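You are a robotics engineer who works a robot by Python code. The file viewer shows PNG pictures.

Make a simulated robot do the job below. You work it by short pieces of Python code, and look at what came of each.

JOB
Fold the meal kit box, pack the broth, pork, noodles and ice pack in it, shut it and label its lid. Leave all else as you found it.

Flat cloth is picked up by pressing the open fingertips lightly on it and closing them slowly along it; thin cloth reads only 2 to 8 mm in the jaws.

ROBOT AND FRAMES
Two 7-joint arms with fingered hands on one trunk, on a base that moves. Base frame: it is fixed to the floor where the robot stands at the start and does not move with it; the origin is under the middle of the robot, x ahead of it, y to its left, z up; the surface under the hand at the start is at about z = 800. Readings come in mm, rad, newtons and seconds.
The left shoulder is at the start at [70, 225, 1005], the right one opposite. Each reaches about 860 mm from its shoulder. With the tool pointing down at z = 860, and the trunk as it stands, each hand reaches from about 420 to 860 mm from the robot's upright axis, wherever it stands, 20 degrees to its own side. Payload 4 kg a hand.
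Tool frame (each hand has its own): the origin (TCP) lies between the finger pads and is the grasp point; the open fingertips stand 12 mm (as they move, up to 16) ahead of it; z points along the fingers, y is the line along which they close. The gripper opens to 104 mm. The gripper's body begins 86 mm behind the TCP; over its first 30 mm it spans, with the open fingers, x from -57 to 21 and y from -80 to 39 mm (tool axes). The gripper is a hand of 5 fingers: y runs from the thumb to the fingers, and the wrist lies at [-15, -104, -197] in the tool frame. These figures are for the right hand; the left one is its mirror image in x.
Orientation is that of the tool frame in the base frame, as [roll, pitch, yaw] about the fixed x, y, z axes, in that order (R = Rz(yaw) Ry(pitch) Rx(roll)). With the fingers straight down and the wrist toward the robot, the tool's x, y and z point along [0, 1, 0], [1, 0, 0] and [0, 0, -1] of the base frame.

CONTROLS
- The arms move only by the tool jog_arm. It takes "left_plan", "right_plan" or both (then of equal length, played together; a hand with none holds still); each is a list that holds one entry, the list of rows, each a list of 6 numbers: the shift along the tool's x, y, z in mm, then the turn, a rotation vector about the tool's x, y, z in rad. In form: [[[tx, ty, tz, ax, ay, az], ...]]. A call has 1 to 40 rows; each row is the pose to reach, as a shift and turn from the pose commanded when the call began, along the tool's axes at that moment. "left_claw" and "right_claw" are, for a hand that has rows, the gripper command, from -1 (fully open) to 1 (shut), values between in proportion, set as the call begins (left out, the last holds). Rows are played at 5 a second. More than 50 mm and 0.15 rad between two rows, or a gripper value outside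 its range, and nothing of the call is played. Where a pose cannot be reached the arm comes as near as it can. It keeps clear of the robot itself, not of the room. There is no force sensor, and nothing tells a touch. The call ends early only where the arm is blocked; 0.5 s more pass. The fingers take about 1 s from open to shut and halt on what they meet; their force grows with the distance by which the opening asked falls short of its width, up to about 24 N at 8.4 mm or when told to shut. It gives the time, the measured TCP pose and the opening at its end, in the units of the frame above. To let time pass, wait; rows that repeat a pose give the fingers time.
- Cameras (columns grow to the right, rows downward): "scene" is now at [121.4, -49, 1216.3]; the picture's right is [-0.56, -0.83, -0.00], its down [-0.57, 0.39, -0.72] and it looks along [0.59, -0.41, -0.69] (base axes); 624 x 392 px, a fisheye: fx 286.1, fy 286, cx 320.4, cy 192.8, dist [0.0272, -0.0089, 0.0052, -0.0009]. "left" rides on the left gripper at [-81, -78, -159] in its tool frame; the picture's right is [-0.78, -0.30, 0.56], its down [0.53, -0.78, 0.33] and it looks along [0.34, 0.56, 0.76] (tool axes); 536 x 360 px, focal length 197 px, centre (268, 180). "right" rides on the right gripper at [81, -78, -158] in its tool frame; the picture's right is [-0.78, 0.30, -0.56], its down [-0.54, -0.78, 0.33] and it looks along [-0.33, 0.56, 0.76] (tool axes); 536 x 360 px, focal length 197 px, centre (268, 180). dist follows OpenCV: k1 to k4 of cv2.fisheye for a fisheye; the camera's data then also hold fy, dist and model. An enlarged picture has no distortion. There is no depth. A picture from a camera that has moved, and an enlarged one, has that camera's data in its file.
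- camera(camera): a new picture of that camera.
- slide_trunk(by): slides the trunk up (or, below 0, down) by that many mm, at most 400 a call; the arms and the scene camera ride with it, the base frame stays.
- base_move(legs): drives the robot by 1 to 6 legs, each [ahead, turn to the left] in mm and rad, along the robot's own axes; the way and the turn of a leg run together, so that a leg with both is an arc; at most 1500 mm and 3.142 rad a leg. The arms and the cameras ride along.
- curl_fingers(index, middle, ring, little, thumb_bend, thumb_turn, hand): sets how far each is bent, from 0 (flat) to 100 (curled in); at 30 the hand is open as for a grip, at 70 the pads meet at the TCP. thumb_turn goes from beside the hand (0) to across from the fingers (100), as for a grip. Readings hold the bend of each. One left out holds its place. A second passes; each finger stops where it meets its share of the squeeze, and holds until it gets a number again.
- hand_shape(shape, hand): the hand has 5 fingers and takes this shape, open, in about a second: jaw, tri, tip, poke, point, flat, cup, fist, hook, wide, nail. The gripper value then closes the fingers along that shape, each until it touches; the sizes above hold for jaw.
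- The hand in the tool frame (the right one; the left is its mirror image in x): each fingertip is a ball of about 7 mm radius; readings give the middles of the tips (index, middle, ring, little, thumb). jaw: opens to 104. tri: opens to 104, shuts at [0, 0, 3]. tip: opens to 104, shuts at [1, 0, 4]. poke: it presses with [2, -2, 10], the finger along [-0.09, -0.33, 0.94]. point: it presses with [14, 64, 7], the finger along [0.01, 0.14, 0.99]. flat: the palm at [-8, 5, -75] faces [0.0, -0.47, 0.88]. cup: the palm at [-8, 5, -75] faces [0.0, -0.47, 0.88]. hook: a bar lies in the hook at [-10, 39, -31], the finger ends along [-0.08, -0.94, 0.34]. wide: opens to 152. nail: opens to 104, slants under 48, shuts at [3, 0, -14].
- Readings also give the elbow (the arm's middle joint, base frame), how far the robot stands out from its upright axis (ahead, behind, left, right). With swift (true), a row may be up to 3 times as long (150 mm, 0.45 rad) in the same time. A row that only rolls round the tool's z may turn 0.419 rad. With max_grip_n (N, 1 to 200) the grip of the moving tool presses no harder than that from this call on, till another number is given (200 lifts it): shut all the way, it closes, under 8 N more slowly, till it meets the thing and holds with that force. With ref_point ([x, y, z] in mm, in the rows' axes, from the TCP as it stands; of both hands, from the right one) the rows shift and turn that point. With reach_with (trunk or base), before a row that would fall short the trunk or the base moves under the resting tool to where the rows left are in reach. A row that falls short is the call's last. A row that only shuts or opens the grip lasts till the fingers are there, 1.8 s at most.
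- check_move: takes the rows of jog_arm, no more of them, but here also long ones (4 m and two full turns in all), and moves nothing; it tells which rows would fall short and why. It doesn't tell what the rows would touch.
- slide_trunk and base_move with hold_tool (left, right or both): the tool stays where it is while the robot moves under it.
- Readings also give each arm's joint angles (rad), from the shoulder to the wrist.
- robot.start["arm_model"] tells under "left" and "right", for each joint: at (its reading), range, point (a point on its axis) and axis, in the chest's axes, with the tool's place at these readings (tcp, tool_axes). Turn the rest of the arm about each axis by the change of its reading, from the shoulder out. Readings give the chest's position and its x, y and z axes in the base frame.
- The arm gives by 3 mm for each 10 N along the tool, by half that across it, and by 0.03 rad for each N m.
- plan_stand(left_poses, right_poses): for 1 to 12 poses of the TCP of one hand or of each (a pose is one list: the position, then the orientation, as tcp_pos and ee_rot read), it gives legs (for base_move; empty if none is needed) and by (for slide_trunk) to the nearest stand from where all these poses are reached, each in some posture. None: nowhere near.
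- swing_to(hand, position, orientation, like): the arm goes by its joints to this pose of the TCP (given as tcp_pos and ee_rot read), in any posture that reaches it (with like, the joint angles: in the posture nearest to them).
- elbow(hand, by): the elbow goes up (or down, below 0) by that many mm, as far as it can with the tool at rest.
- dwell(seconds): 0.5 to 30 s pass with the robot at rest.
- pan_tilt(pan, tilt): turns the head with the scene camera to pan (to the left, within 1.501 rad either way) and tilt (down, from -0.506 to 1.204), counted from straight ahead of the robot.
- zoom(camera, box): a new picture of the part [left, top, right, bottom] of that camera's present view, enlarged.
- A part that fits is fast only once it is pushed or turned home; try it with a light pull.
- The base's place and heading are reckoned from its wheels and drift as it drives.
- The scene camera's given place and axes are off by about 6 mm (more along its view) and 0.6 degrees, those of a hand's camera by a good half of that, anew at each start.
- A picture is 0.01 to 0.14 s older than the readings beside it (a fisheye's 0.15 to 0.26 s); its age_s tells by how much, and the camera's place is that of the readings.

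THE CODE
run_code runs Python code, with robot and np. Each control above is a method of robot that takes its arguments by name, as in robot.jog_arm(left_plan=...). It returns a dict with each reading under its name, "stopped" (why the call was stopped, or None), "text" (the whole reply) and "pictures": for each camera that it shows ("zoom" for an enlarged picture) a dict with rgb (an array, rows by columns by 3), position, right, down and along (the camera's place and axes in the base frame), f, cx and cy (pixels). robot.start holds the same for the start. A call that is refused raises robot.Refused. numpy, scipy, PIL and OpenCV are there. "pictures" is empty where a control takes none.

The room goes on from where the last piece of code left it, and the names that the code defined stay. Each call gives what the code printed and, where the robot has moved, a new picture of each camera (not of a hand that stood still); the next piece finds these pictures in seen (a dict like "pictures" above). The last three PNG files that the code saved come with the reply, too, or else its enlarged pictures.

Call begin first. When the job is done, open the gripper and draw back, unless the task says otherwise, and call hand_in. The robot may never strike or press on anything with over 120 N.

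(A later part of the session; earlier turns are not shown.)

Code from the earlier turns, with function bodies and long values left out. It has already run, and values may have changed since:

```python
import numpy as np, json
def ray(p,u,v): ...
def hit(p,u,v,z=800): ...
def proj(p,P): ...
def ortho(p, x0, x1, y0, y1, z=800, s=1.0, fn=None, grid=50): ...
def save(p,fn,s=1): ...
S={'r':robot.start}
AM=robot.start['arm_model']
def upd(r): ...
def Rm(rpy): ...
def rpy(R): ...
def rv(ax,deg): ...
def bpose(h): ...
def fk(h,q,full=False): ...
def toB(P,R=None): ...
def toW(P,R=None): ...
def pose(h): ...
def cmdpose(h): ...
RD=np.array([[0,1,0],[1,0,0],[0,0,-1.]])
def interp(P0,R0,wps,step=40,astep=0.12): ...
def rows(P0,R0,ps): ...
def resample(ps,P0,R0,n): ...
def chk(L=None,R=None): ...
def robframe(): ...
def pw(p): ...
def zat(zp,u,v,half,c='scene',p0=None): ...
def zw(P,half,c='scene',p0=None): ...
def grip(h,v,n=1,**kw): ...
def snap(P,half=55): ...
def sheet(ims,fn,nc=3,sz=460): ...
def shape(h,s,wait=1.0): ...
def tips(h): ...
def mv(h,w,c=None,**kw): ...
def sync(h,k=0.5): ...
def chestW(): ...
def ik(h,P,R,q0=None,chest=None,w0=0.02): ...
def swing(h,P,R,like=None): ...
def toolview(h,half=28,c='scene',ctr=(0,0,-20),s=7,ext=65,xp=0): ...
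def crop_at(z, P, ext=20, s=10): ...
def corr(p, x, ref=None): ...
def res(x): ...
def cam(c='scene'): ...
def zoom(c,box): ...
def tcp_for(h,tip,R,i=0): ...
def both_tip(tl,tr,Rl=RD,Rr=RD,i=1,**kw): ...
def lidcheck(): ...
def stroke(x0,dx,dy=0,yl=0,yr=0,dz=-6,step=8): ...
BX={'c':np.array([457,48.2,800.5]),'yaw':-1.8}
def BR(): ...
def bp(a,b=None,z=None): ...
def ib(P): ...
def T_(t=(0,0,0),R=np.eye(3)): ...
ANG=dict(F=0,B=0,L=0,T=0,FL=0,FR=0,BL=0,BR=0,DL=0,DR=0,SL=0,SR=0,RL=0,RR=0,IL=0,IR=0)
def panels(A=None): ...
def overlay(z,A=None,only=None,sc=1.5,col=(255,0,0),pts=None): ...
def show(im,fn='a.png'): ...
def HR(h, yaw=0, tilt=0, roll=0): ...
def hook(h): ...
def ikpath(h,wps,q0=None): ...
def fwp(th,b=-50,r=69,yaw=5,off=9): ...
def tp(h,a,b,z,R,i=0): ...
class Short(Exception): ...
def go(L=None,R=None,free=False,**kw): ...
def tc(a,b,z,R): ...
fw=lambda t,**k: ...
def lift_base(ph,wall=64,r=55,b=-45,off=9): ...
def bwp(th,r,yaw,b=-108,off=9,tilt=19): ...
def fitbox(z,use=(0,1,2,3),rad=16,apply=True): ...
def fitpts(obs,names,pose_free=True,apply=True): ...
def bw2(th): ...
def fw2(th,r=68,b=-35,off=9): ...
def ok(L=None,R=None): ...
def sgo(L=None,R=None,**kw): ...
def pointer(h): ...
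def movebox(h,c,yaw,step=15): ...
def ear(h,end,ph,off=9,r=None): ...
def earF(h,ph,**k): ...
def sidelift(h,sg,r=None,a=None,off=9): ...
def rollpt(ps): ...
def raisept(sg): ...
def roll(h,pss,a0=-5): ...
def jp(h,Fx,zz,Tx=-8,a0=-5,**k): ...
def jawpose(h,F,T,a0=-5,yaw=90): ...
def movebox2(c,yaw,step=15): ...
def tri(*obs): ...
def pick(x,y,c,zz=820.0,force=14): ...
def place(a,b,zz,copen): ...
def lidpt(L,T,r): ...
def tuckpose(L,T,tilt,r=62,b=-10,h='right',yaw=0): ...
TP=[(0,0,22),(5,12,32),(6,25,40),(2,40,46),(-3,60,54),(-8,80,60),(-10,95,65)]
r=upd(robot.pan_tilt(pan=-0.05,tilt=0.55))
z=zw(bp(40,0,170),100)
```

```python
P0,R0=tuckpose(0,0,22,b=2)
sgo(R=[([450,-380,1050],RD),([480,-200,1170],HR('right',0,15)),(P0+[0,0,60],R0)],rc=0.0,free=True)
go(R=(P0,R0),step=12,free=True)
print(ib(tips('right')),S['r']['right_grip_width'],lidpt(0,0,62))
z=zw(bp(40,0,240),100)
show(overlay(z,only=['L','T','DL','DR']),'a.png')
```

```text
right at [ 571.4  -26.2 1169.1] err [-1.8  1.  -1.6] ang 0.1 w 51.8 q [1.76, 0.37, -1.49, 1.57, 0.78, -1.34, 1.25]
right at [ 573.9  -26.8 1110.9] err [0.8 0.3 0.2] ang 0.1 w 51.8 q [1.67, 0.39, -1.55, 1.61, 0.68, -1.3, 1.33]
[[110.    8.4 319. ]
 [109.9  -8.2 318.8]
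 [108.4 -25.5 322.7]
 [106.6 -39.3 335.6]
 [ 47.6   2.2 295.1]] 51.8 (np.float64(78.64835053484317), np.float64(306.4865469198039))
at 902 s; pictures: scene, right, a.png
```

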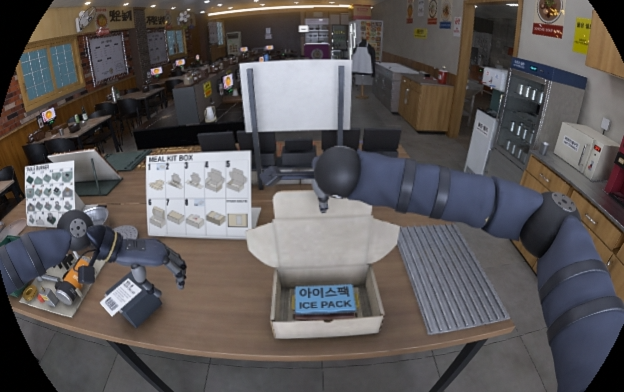

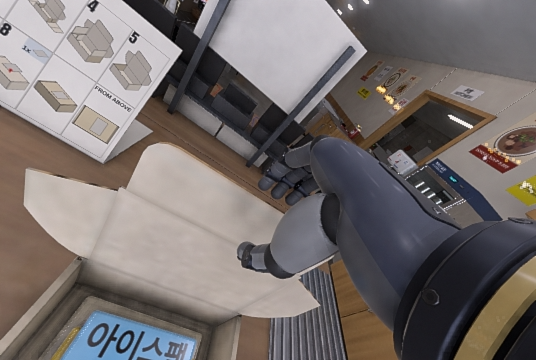

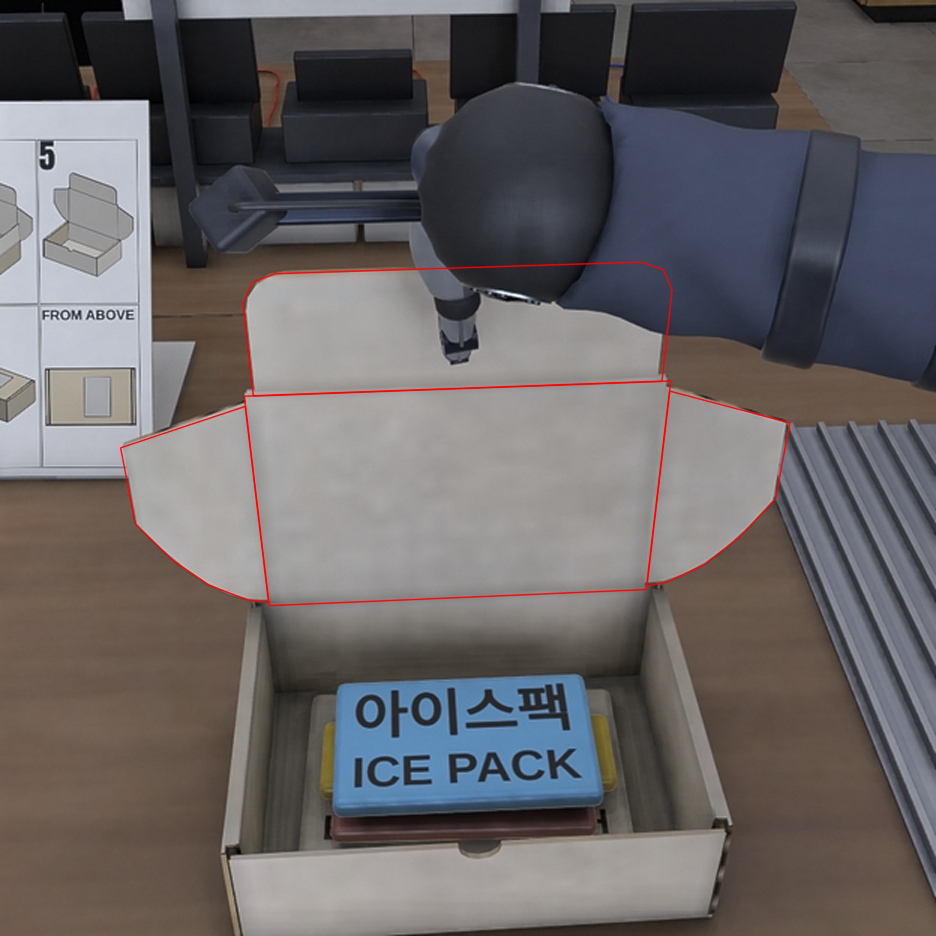

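```python
r=grip('right',1,8,max_grip_n=200);print(r['right_grip_width'],ib(tips('right'))[[0,1,2,4]])
go(R=[tuckpose(*t,b=2) for t in [(4,6,28),(6,14,34),(6,25,40),(4,33,43),(2,40,46)]],step=4,astep=0.04)
print(S['r']['right_grip_width'],ib(tips('right'))[[0,1,2,4]])
z=zw(bp(40,0,240),100)
show(overlay(z,{'L':2,'T':40},only=['L','T','DL','DR','F']),'a.png')
pl=cam('left');show(overlay(pl,{'L':2,'T':40},only=['L','T','F'],sc=2),'b.png')
```

```text
0.3 [[ 80.9  10.2 308.6]
 [ 82.   -9.9 309. ]
 [ 82.  -26.6 310.9]
 [ 69.1   2.4 303.9]]
right at [ 519.7  -28.  1100.2] err [-5.1 -0.3  7. ] ang 0.5 w 0.3 q [1.56, 0.46, -1.71, 1.98, 0.05, -1.49, 1.69]
0.3 [[ 28.9   4.2 301.4]
 [ 30.2  -8.5 300.3]
 [ 28.9 -26.  303.1]
 [ 20.    1.4 293.5]]
at 909 s; pictures: scene, right, a.png, b.png
```

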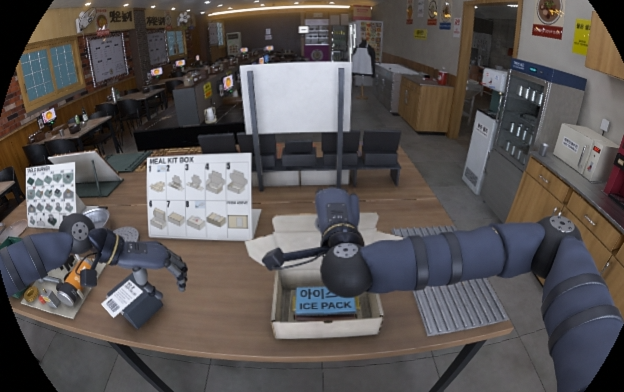

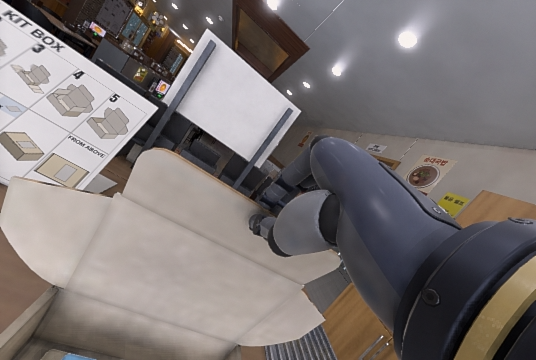

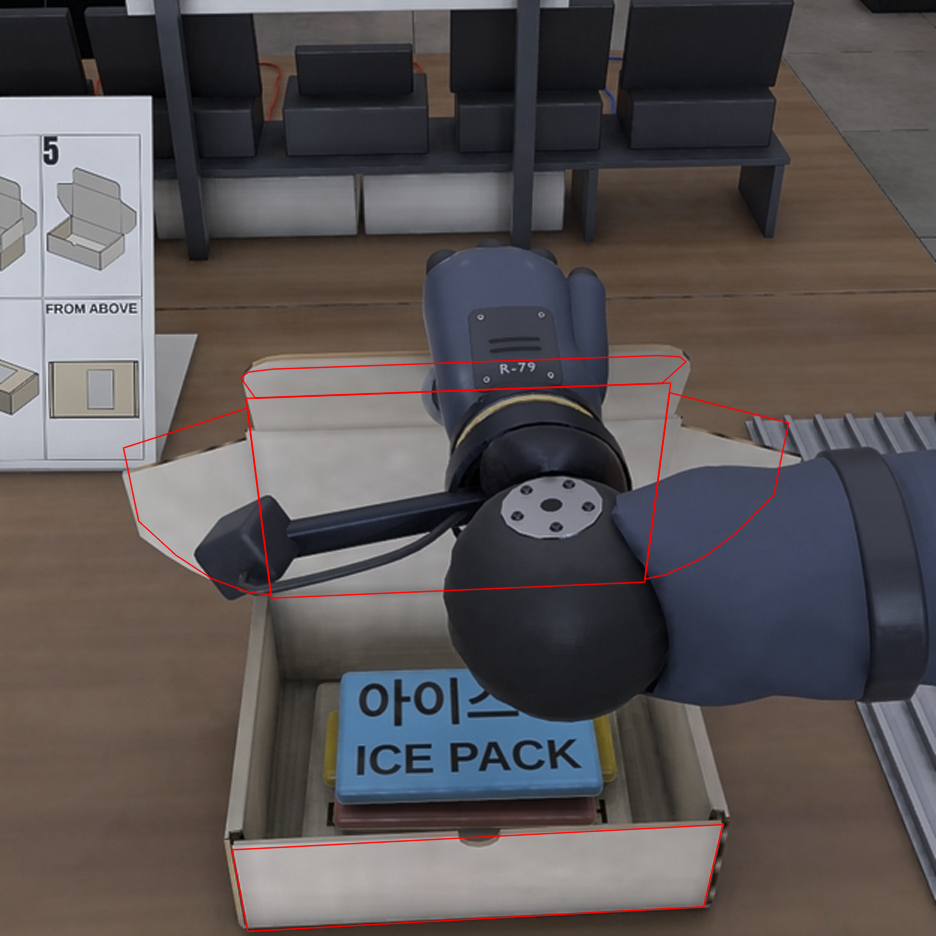

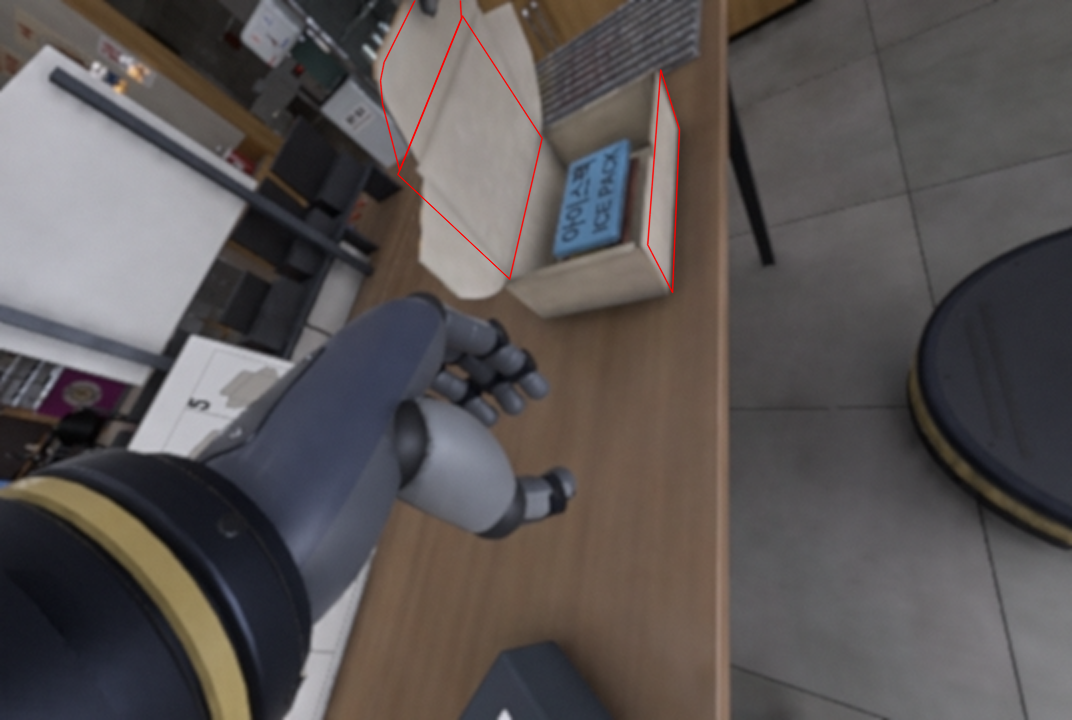

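```python
obs=[(z,1.5,'L',(163,118),(246,428)),(z,1.5,'L',(163,-118),(680,415)),(z,1.5,'DL',(130,72),(124,476)),(z,1.5,'DR',(130,-72),(801,461)),(z,1.5,'T',(78,95),(275,357)),(z,1.5,'T',(78,-95),(668,346)),(z,1.5,'F',(0,125.5),(246,929)),(z,1.5,'F',(0,-125.5),(710,906))]
fitpts(obs,['L','T'],apply=False)
zl=zoom('left',[160,0,300,150])
show(zl['rgb'],'b.png')
```

```text
pose [495.9 -31.7  -0. ] {'L': 11.4, 'T': 12.2} res [ 0.   2.2  2.6  2.  -1.4 -1.3  1.7 -5.2 -0.8  0.1 -0.9 -0.   1.9 -0.3 -3.   1.7]
at 909 s; pictures: b.png
```

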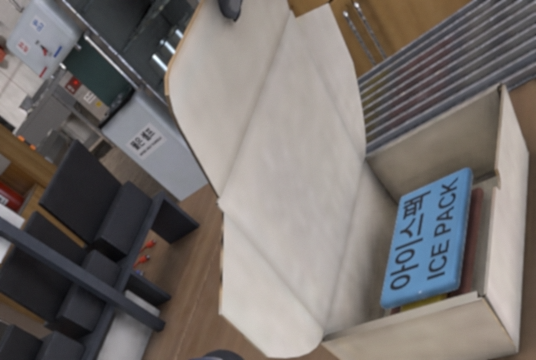

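```python
for t in [(2,45,50),(1,50,53),(0,55,55)]:
    Pt,Rt=tuckpose(*t,b=2)
    go(R=(Pt,Rt),step=3,astep=0.04)
    T_ps=ib(tips('right'));m=(T_ps[0]+T_ps[1])/4+T_ps[4]/2
    print(t,S['r']['right_grip_width'],m,'D',np.hypot(m[0]-81,m[2]-81.5))
    if np.linalg.norm(pose('right')[0]-Pt)>13: break
zl=zoom('left',[160,0,300,150])
show(zl['rgb'],'b.png')
```

```text
right at [ 515.9  -28.5 1097.6] err [-4.9 -0.8  8.4] ang 0.5 w 0.3 q [1.53, 0.46, -1.74, 1.99, -0.06, -1.52, 1.73]
(2, 45, 50) 0.3 [ 21.2  -0.9 294.7] D 221.3890296442961
right at [ 516.4  -27.2 1093.5] err [-4.2  0.5  7.7] ang 0.6 w 0.3 q [1.51, 0.46, -1.77, 1.99, -0.15, -1.53, 1.75]
(1, 50, 53) 0.3 [ 22.    0.6 290.5] D 217.21010765097637
right at [ 518.1  -28.1 1087.5] err [-2.7 -0.4  5.2] ang 0.6 w 0.3 q [1.49, 0.45, -1.79, 1.98, -0.22, -1.55, 1.77]
(0, 55, 55) 0.3 [ 23.1  -0.2 283.8] D 210.44327470054736
at 912 s; pictures: scene, right, b.png
```

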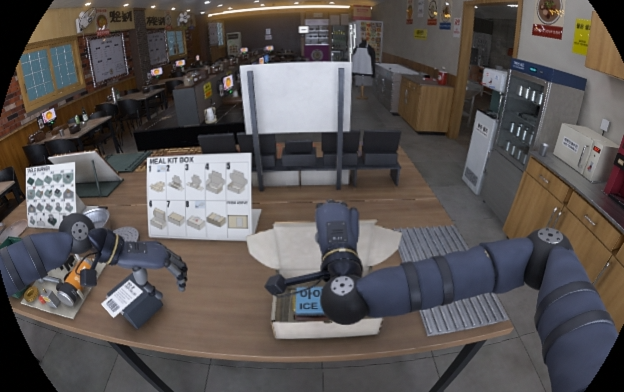

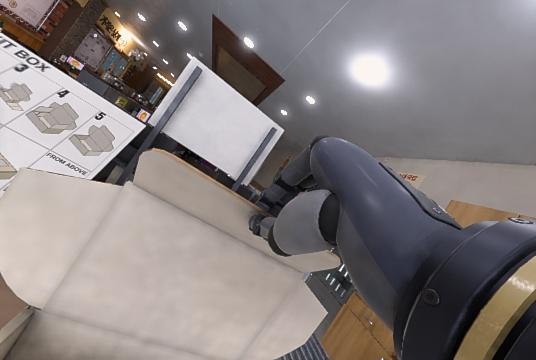

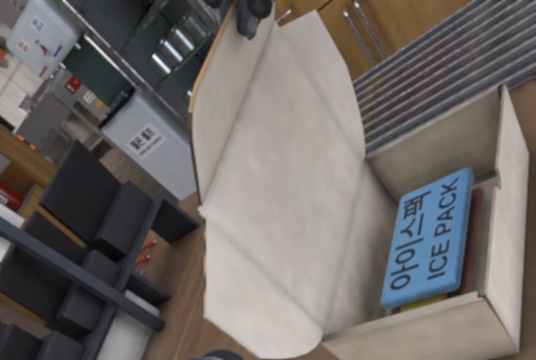

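```python
for t in [(-2,65,60),(-4,75,65),(-6,87,70),(-8,100,74)]:
    Pt,Rt=tuckpose(*t,b=2)
    sgo(R=(Pt,Rt),step=4,astep=0.04)
    T_ps=ib(tips('right'));m=(T_ps[0]+T_ps[1])/4+T_ps[4]/2
    print(t,S['r']['right_grip_width'],m,'D',np.hypot(m[0]-81,m[2]-81.5))
    if np.linalg.norm(pose('right')[0]-Pt)>13: break
zl=zoom('left',[160,0,300,150])
show(overlay(zl,{'L':-8,'T':100},only=['L','T','F'],sc=2),'b.png')
```

```text
right at [ 519.4  -28.5 1079.6] err [-2.6 -0.8  5.1] ang 0.4 w 0.3 q [1.48, 0.44, -1.85, 1.95, -0.33, -1.58, 1.83]
(-2, 65, 60) 0.3 [ 25.3  -0.1 275.7] D 202.01872363331512
right at [ 522.4  -28.8 1069.5] err [-1.8 -1.1  3.5] ang 0.5 w 0.3 q [1.44, 0.42, -1.9, 1.91, -0.46, -1.6, 1.88]
(-4, 75, 65) 0.3 [ 28.7  -0.4 265.8] D 191.57508607282276
right at [ 525.   -27.4 1057. ] err [-2.3  0.2  2.3] ang 0.3 w 0.3 q [1.41, 0.39, -1.95, 1.84, -0.57, -1.64, 1.94]
(-6, 87, 70) 0.3 [ 31.5   0.9 253.5] D 178.97341189336262
right at [ 530.5  -30.  1045.2] err [-1.7 -2.4  3.3] ang 0.4 w 0.3 q [1.36, 0.37, -1.98, 1.76, -0.68, -1.66, 2.0]
(-8, 100, 74) 0.3 [ 36.9  -0.2 241.7] D 166.14177984553777
at 916 s; pictures: scene, right, b.png
```

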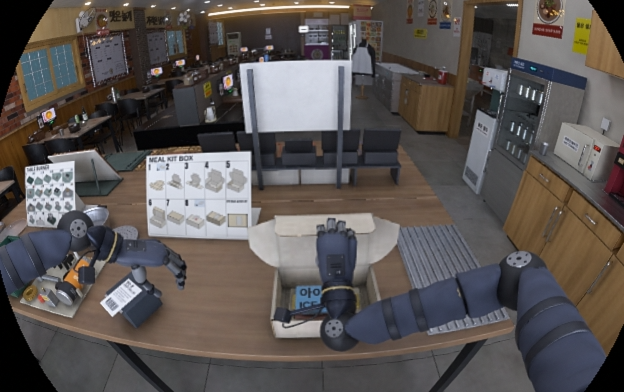

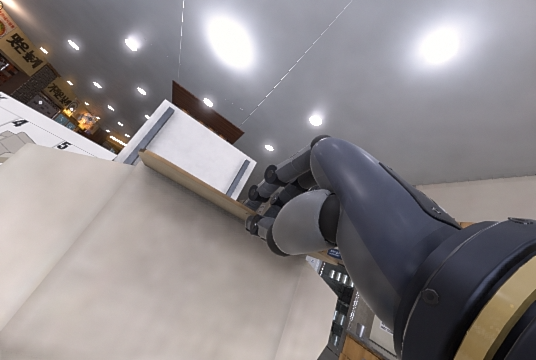

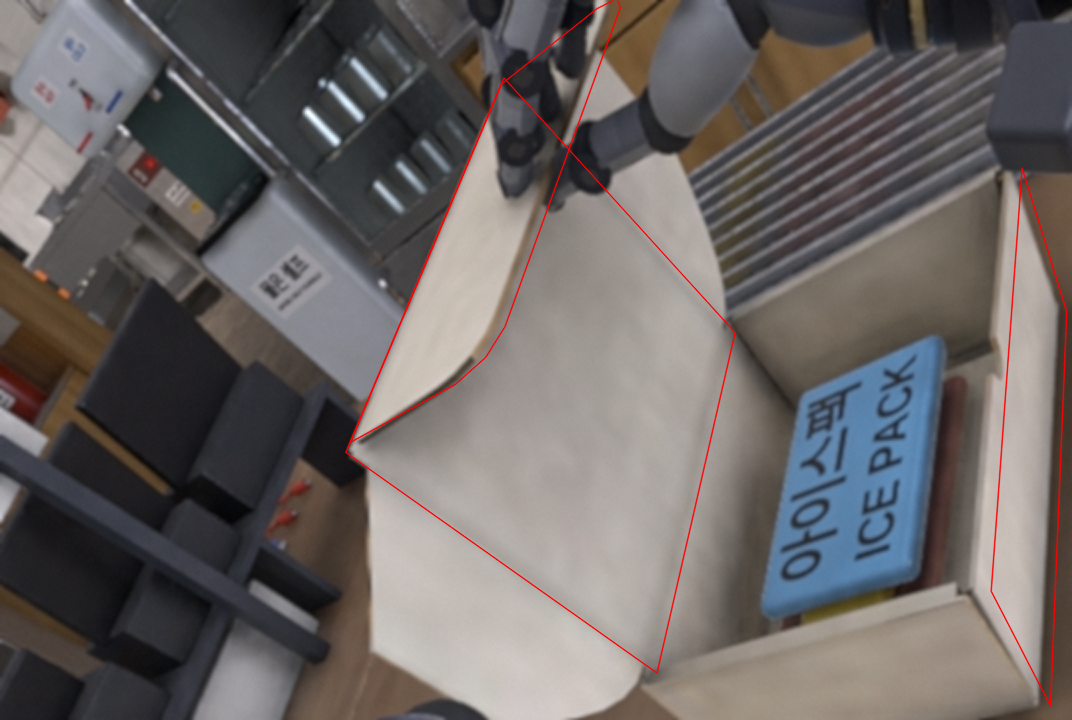

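```python
go(R=[tuckpose(*t,b=2) for t in [(-5,85,70),(-2,72,66),(0,62,62)]],step=6,astep=0.06)
r=grip('right',-0.2,6);print(r['right_grip_width'])
P,R=cmdpose('right')
go(R=(P-R[:,2]*50,R),step=12,free=True)
sgo(R=[([440,-200,1110],HR('right',10,45)),([440,-350,1050],HR('right',20,30))],free=True)
z=zw(bp(40,0,170),100)
show(overlay(z,{'L':0,'T':62}),'a.png')
zl=zoom('left',[160,0,300,150])
show(overlay(zl,{'L':0,'T':62},only=['L','T','F'],sc=2),'b.png')
```

```text
right at [ 515.6  -29.1 1074.4] err [-1.1 -1.3 -1. ] ang 0.4 w 0.3 q [1.46, 0.43, -1.86, 1.96, -0.38, -1.6, 1.84]
63.2
right at [ 471.6  -29.7 1098.4] err [-1.  -1.4 -0.4] ang 0.1 w 63.2 q [1.5, 0.45, -1.85, 2.13, -0.35, -1.74, 1.78]
right at [ 439.7 -351.1 1050.3] err [-0.3 -1.1  0.3] ang 0.4 w 63.2 q [1.71, 1.59, -1.82, 2.05, 1.21, -0.32, 0.34]
at 925 s; pictures: scene, right, a.png, b.png
```

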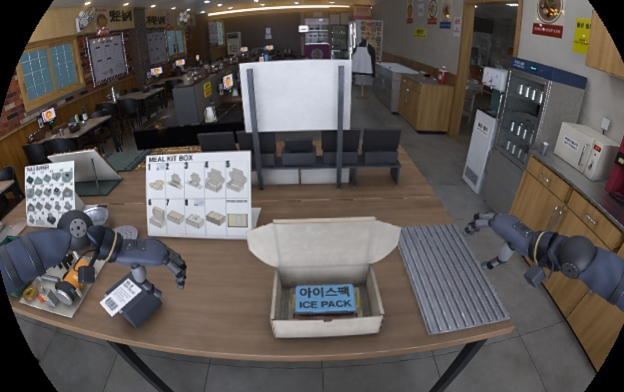

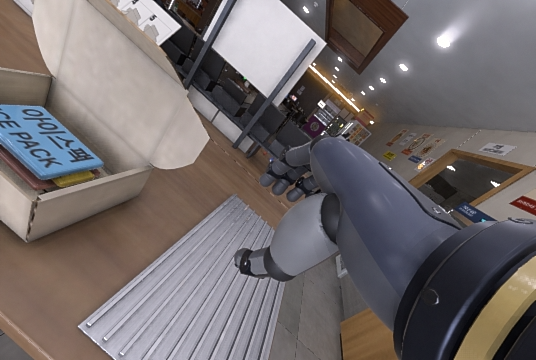

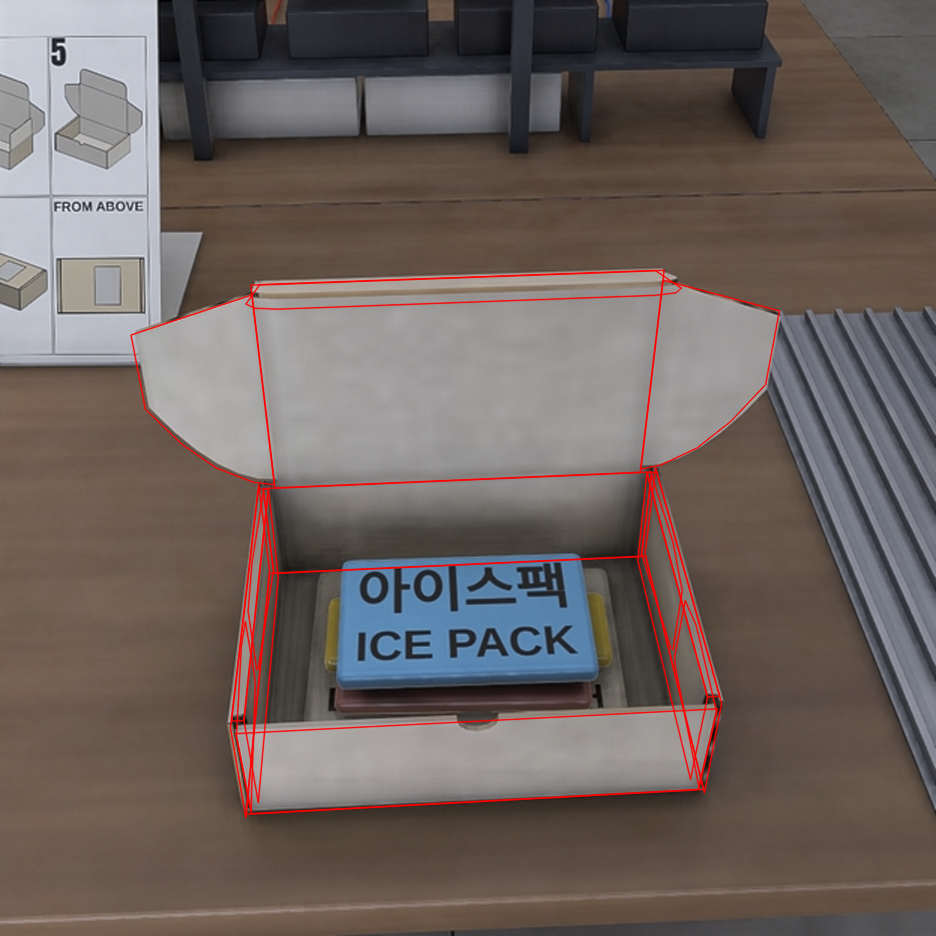

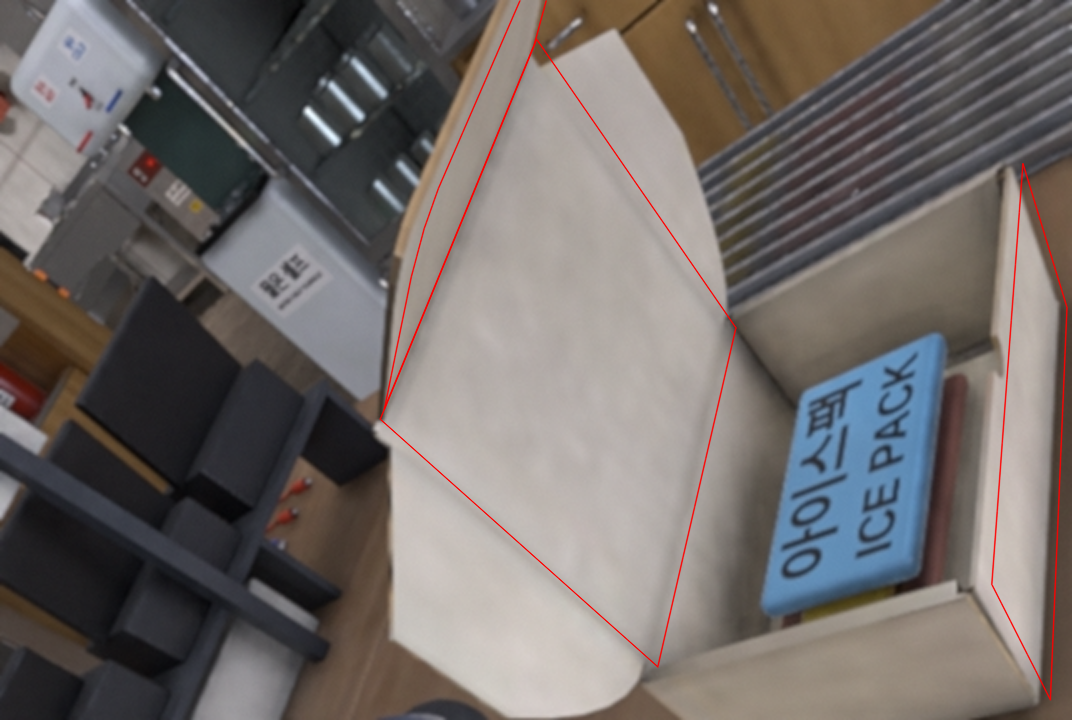

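```python
ANG['T']=56
def dustR(h,psi,beta):
    sg=1 if h=='left' else -1;p=np.radians(psi);b=np.radians(beta)
    n=np.array([np.cos(p),sg*np.sin(p),0]);ew=np.array([-np.sin(p),sg*np.cos(p),0])
    z=-(np.cos(b)*ew+np.sin(b)*np.array([0,0,1.]));x=np.cross(n,z)
    return rv([0,0,1],BX['yaw'])@np.c_[x,n,z]
def dustpt(h,L,D,s,w):
    sg=1 if h=='left' else -1;Ls=np.radians(L+ANG['B']-90);d=np.radians(D);a0=82-81.5*np.sin(np.radians(ANG['B']-90))
    f=w*np.sin(d)
    return np.array([a0-s*np.sin(Ls)-f*np.cos(Ls),sg*(118+w*np.cos(d)),81.5+s*np.cos(Ls)-f*np.sin(Ls)])
def dustpose(h,L,D,psi,beta,s=112,w=54):
    R=dustR(h,psi,beta);return (bp(*dustpt(h,L,D,s,w))-R@np.array([0,0,4.]),R)
DP=[(0,0,10,25),(8,12,25,25),(10,30,35,25),(6,55,45,25),(2,75,50,25),(2,92,55,25),(20,92,55,25),(38,92,55,25)]
for h in ('right','left'):
    print(h,np.round(S['r'][h+'_joint angles'],2))
    ikpath(h,[dustpose(h,*t) for t in DP],q0=[0.9,0.6,-0.8,1.7,0.5,-0.5,0.1])
```

```text
right [ 1.7  1.6 -1.8  2.   1.2 -0.3  0.3]
[577.0, -205.0, 996.0] [0.63, 0.62, -0.34, 1.39, 1.45, -0.82, 0.56] e 0.0 0.0 elb [144.0, -410.0, 993.0] wr [444.0, -370.0, 1065.0]
[549.0, -204.0, 993.0] [0.4, 0.53, -0.16, 1.73, 0.89, -0.81, 1.03] e 0.0 0.0 elb [96.0, -386.0, 944.0] wr [378.0, -329.0, 1063.0]
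[530.0, -197.0, 989.0] [0.28, 0.38, -0.08, 1.91, 0.52, -0.9, 1.24] e 0.0 0.0 elb [70.0, -344.0, 912.0] wr [339.0, -291.0, 1059.0]
[519.0, -181.0, 990.0] [0.22, 0.19, -0.08, 2.01, 0.16, -0.99, 1.38] e 0.0 0.0 elb [59.0, -285.0, 890.0] wr [315.0, -241.0, 1060.0]
[518.0, -164.0, 993.0] [0.22, 0.08, -0.11, 2.04, -0.05, -1.03, 1.44] e 0.0 0.0 elb [59.0, -247.0, 885.0] wr [310.0, -205.0, 1063.0]
[516.0, -148.0, 993.0] [0.21, -0.03, -0.15, 2.04, -0.25, -1.05, 1.51] e 0.0 0.0 elb [55.0, -212.0, 883.0] wr [305.0, -171.0, 1063.0]
[485.0, -148.0, 969.0] [0.08, -0.02, -0.16, 2.11, -0.27, -0.99, 1.52] e 0.0 0.0 elb [14.0, -214.0, 874.0] wr [274.0, -171.0, 1039.0]
[463.0, -149.0, 937.0] [-0.03, -0.02, -0.16, 2.12, -0.3, -0.89, 1.55] e 0.0 0.0 elb [-24.0, -215.0, 871.0] wr [252.0, -171.0, 1007.0]
left [ 1.9  1.3 -1.9  1.8 -1.   0.9  2.4]
[573.0, 146.0, 996.0] [0.65, 0.57, -0.46, 1.5, 1.25, -0.73, 0.79] e 0.0 0.0 elb [150.0, 399.0, 987.0] wr [437.0, 309.0, 1065.0]
[546.0, 145.0, 993.0] [0.41, 0.42, -0.26, 1.8, 0.64, -0.84, 1.22] e 0.0 0.0 elb [105.0, 357.0, 931.0] wr [372.0, 266.0, 1062.0]
[526.0, 138.0, 989.0] [0.3, 0.27, -0.21, 1.94, 0.28, -0.94, 1.38] e 0.0 0.0 elb [78.0, 310.0, 902.0] wr [333.0, 228.0, 1059.0]
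[516.0, 122.0, 990.0] [0.24, 0.09, -0.23, 2.02, -0.08, -1.02, 1.51] e 0.0 0.0 elb [64.0, 251.0, 886.0] wr [311.0, 177.0, 1060.0]
[516.0, 105.0, 993.0] [0.24, -0.02, -0.27, 2.01, -0.27, -1.06, 1.57] e 0.0 0.0 elb [63.0, 215.0, 885.0] wr [306.0, 141.0, 1063.0]
[514.0, 88.0, 993.0] [0.22, -0.12, -0.31, 1.99, -0.47, -1.08, 1.64] e 0.0 0.0 elb [58.0, 182.0, 887.0] wr [302.0, 107.0, 1063.0]
[483.0, 88.0, 969.0] [0.1, -0.1, -0.34, 2.05, -0.51, -1.03, 1.67] e 0.0 0.0 elb [19.0, 187.0, 877.0] wr [271.0, 106.0, 1039.0]
[461.0, 88.0, 937.0] [-0.01, -0.08, -0.35, 2.06, -0.56, -0.94, 1.73] e 0.0 0.0 elb [-18.0, 192.0, 873.0] wr [249.0, 106.0, 1007.0]
at 925 s; pictures: none, as the robot has not moved
```

```python
sgo(L=([400,380,1120],pose('left')[1]),free=True)
RL=dustR('left',10,25);RR=dustR('right',10,25)
qL=ik('left',[430,360,1120],RL,q0=[1.1,0.9,-0.9,1.9,1.3,-0.6,0.5])[0];print(qL)
swing('left',[430,360,1120],RL,like=qL)
PL,_=dustpose('left',0,0,10,25);PR,_=dustpose('right',0,0,10,25)
sgo(L=[([520,300,1060],RL),(PL+[0,65,20],RL)],R=[([520,-330,1040],RR),(PR+[0,-65,20],RR)],lc=-0.1,rc=-0.1,free=True)
```

```text
left at [ 400.6  379.5 1119.3] err [ 0.6 -0.5 -0.7] ang 0.1 w 35.6 q [2.01, 1.34, -1.78, 1.58, -0.94, 1.28, 2.31]
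[ 1.   1.6 -1.   1.7  2.6 -0.6  0.2]
left [ 429.1  359.6 1119.5] [1.47, 1.57, -1.51, 1.75, 2.55, -0.6, 0.21] elbow [ -15.7  556.1 1203.2]
left at [ 571.7  210.9 1016. ] err [-1.7 -0.5  0.3] ang 0.1 w 56.2 q [1.29, 0.99, -1.52, 1.45, 2.38, -0.26, 0.29]
right at [ 575.7 -268.4 1016. ] err [-1.4  1.3  0.3] ang 0.2 w 57.4 q [1.16, 1.03, -1.32, 1.3, 2.48, -0.48, 0.1]
at 935 s; pictures: scene, right, left
```

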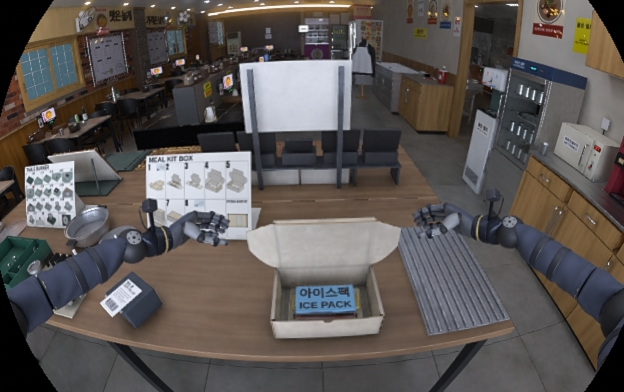

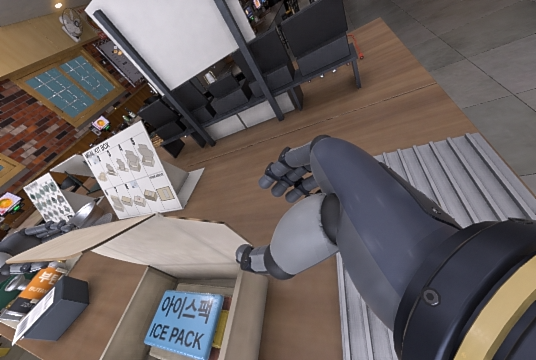

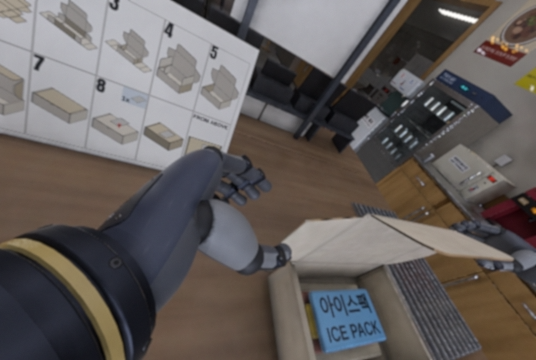

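```python
for h in ('left','right'):
    r=upd(robot.elbow(hand=h,by=-90));print(np.round(r[h+'_joint angles'],2).tolist(),toW(r[h+'_elbow']))
print(ok([dustpose('left',*t) for t in DP],[dustpose('right',*t) for t in DP]))
go(L=dustpose('left',*DP[0]),R=dustpose('right',*DP[0]),step=12,free=True)
for h in ('left','right'): print(ib(tips(h)))
z=zw(bp(40,0,170),115)
show(overlay(z,only=['L','T','DL','DR','F']),'a.png')
```

```text
[0.82, 0.86, -0.76, 1.45, 1.68, -0.56, 0.66] [ 139.6  469.1 1058.4]
[0.74, 0.82, -0.51, 1.31, 1.78, -0.77, 0.43] [ 139.9 -458.6 1042.8]
True
left at [572.6 146.5 994.7] err [-0.8  0.1 -1. ] ang 0.1 w 56.2 q [0.85, 0.78, -0.88, 1.5, 1.44, -0.47, 0.9]
right at [ 577.6 -204.6  996.9] err [0.5 0.1 1.2] ang 0.3 w 57.4 q [0.73, 0.76, -0.6, 1.4, 1.62, -0.66, 0.57]
[[115.1 176.5 197.5]
 [113.1 182.9 182.8]
 [111.9 193.1 168.8]
 [111.5 211.  160.2]
 [ 43.5 167.  192.9]]
[[ 116.7 -175.8  200.2]
 [ 115.3 -182.7  185.1]
 [ 113.2 -192.2  172.2]
 [ 111.6 -210.5  164.1]
 [  45.3 -166.7  196.1]]
at 940 s; pictures: scene, right, left, a.png
```

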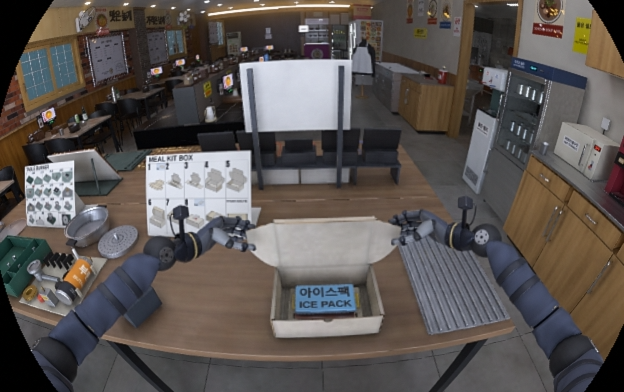

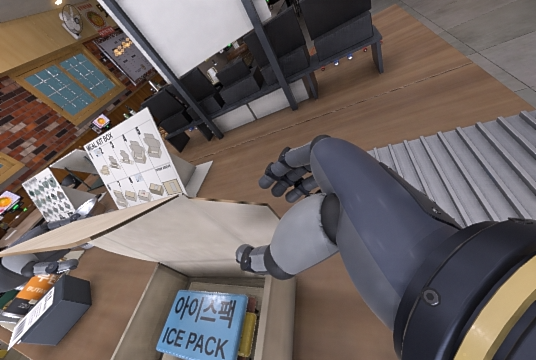

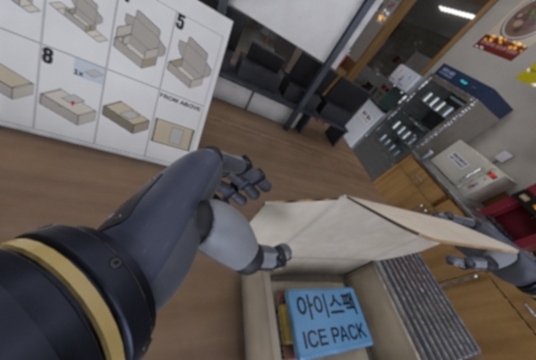

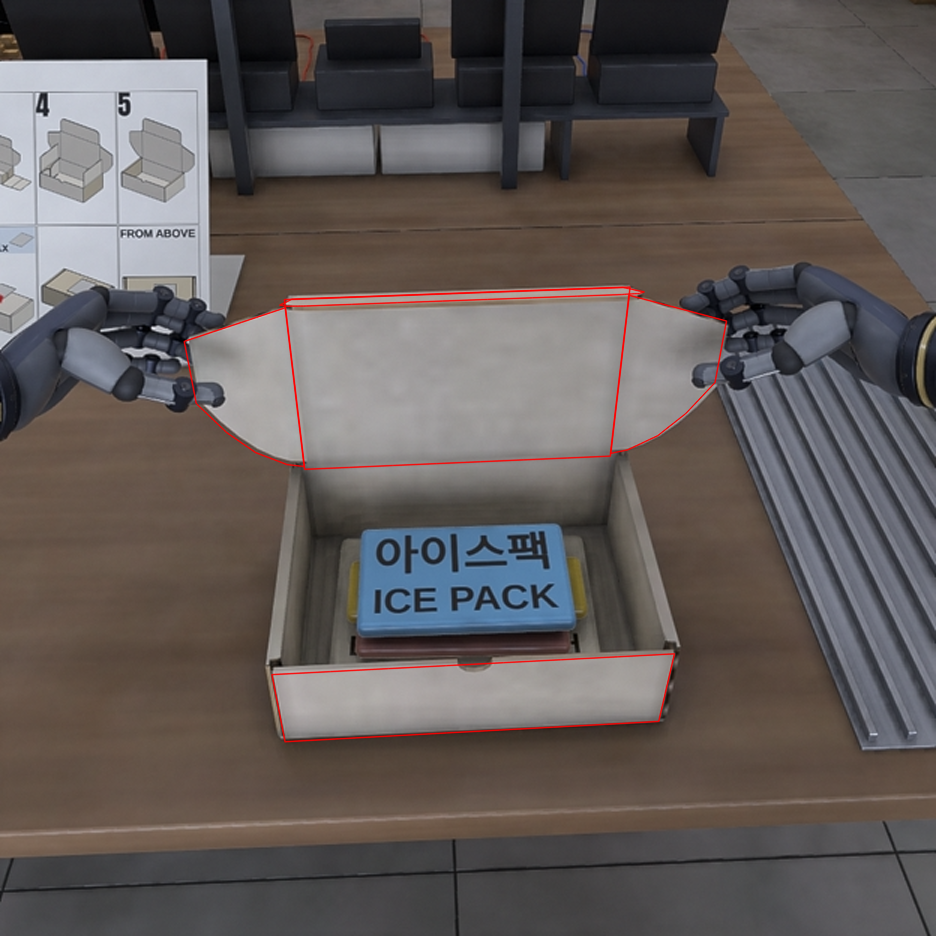

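```python
Z=[[0,0,0,0,0,0]]*7
r=upd(robot.jog_arm(left_plan=[Z],right_plan=[Z],left_claw=1,right_claw=1))
def dstate():
    for h in ('left','right'):
        T_=ib(tips(h));print(h,S['r'][h+'_grip_width'],'mid',(T_[0]+T_[1])/4+T_[4]/2)
dstate()
def dgo(ts,**k):
    go(L=[dustpose('left',*t) for t in ts],R=[dustpose('right',*t) for t in ts],**k);dstate()
dgo([(4,6,20,25),(8,14,30,25),(10,30,38,25),(8,45,44,25)],step=4,astep=0.04)
z=zw(bp(40,0,170),115)
show(overlay(z,{'L':8,'DL':45,'DR':45},only=['L','T','DL','DR','F']),'a.png')
```

```text
left 0.9 mid [ 79.6 173.5 191.8]
right 0.1 mid [  79.7 -174.   191.1]
left at [519.  131.7 988.6] err [ 0.6  2.7 -0.1] ang 0.3 w 1.8 q [0.4, 0.49, -0.54, 2.0, -0.04, -1.01, 1.99]
right at [ 522.1 -189.3  988.3] err [ 0.4 -0.8 -0.4] ang 0.5 w 0.1 q [0.3, 0.55, -0.33, 2.0, 0.15, -0.9, 1.8]
left 1.8 mid [ 25.  159.1 186.6]
right 0.1 mid [  24.1 -157.   184.9]
at 948 s; pictures: scene, right, left, a.png
```

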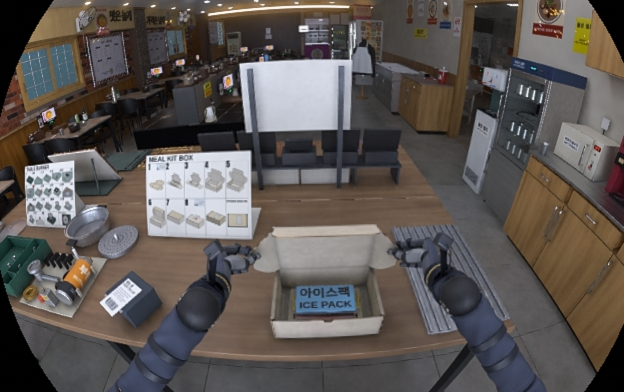

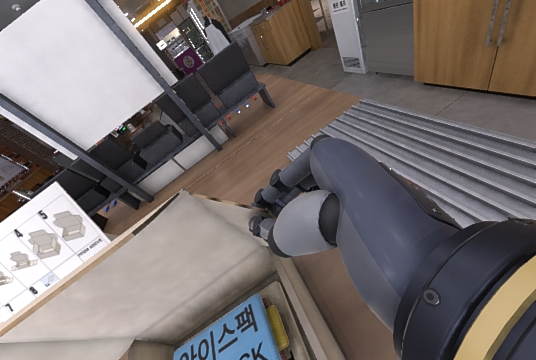

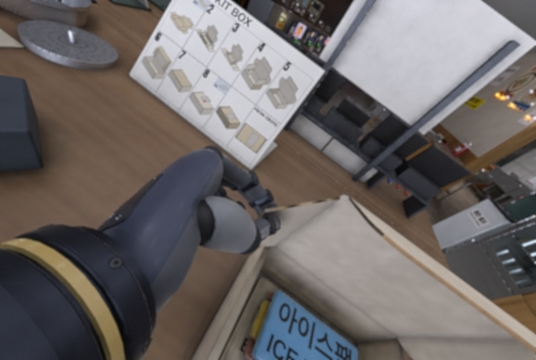

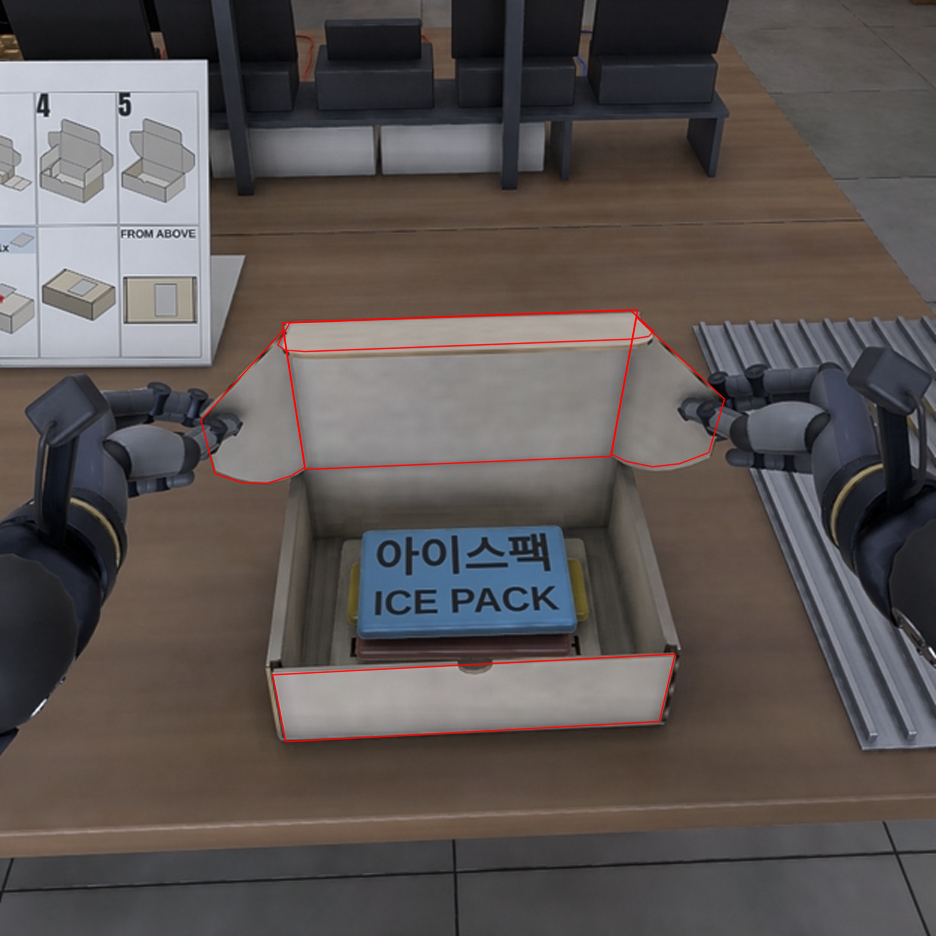

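```python
W_=[(6,60,50,25),(4,78,56,25),(4,94,62,25)]
print(ok([dustpose('left',*t) for t in W_+[(20,93,62,25),(38,92,62,25)]],[dustpose('right',*t) for t in W_+[(20,93,62,25),(38,92,62,25)]]))
dgo(W_,step=5,astep=0.04)
z=zw(bp(20,0,150),100)
show(overlay(z,{'L':4,'DL':94,'DR':94},only=['L','T','DL','DR','F']),'a.png')
```

```text
True
left at [511.2  89.9 991. ] err [1.2 3.8 0. ] ang 1.0 w 1.1 q [0.44, 0.22, -0.7, 1.96, -0.52, -1.39, 2.19]
right at [ 511.6 -152.8  991.6] err [-0.8 -7.   0.6] ang 1.4 w 0.1 q [0.29, 0.22, -0.43, 2.04, -0.43, -1.24, 1.98]
left 1.1 mid [ 18.2 118.5 189.8]
right 0.1 mid [  16.8 -120.5  190. ]
at 950 s; pictures: scene, right, left, a.png
```

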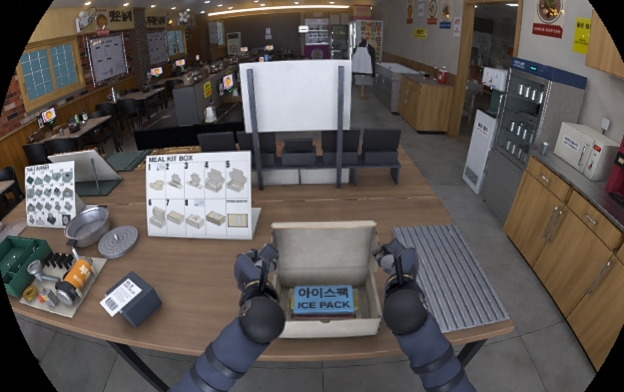

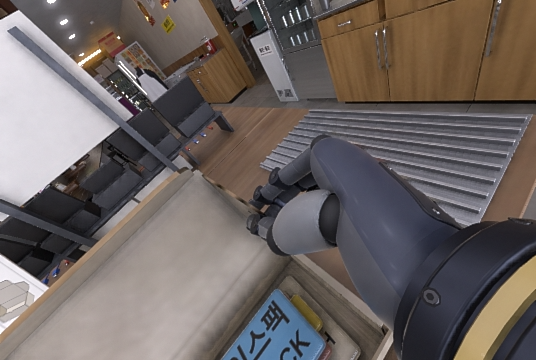

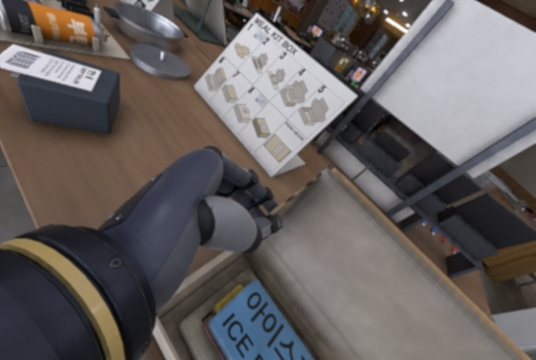

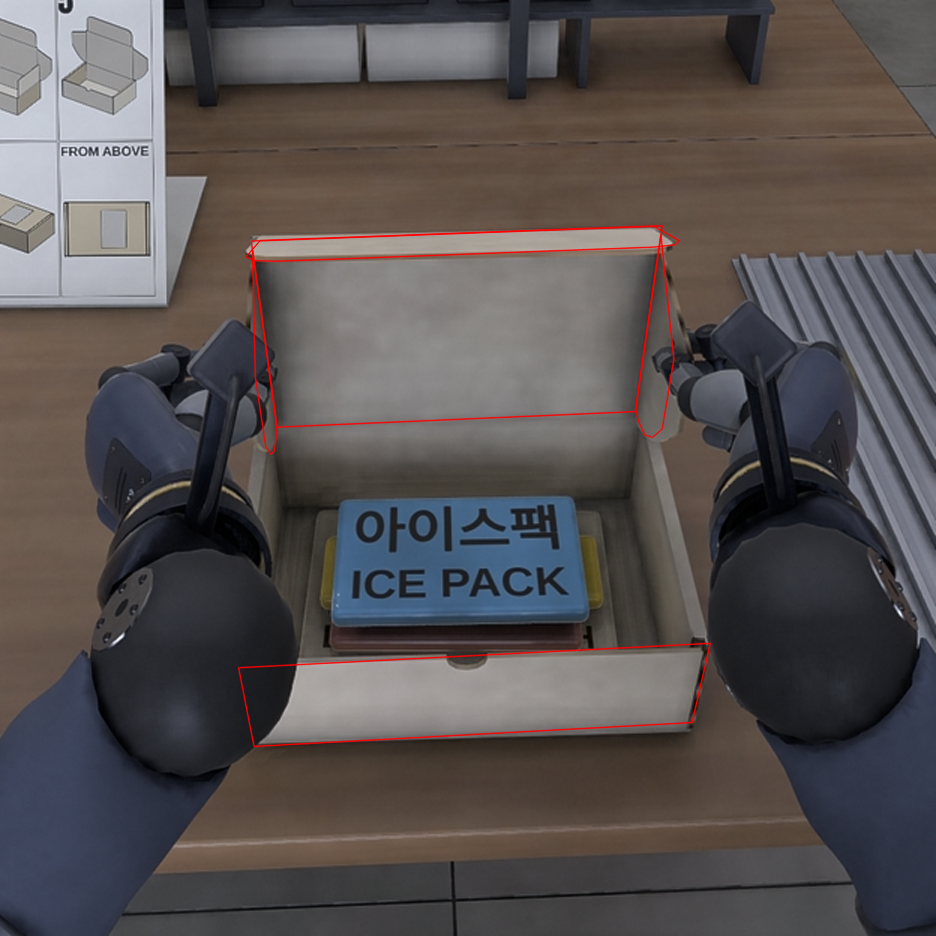

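```python
dgo([(6,104,66,25)],step=4,astep=0.04)
z=zw(bp(20,0,130),80)
show(overlay(z,{'L':6,'DL':95,'DR':95},only=['L','T','DL','DR','F']),'a.png')
zr=zoom('right',[200,140,380,340]);show(zr['rgb'],'b.png')
zl=zoom('left',[156,140,336,340]);show(zl['rgb'],'c.png')
```

```text
left at [508.4  81.8 990.5] err [0.7 5.3 1.6] ang 1.5 w 1.4 q [0.48, 0.19, -0.78, 1.92, -0.59, -1.5, 2.28]
right at [ 509.  -145.1  990.3] err [-0.9 -8.8  1.4] ang 1.8 w 0.1 q [0.32, 0.22, -0.52, 2.02, -0.54, -1.32, 2.09]
left 1.4 mid [ 15.9 111.5 188.4]
right 0.1 mid [  14.2 -113.3  188.4]
at 952 s; pictures: scene, right, left, a.png, b.png, c.png
```

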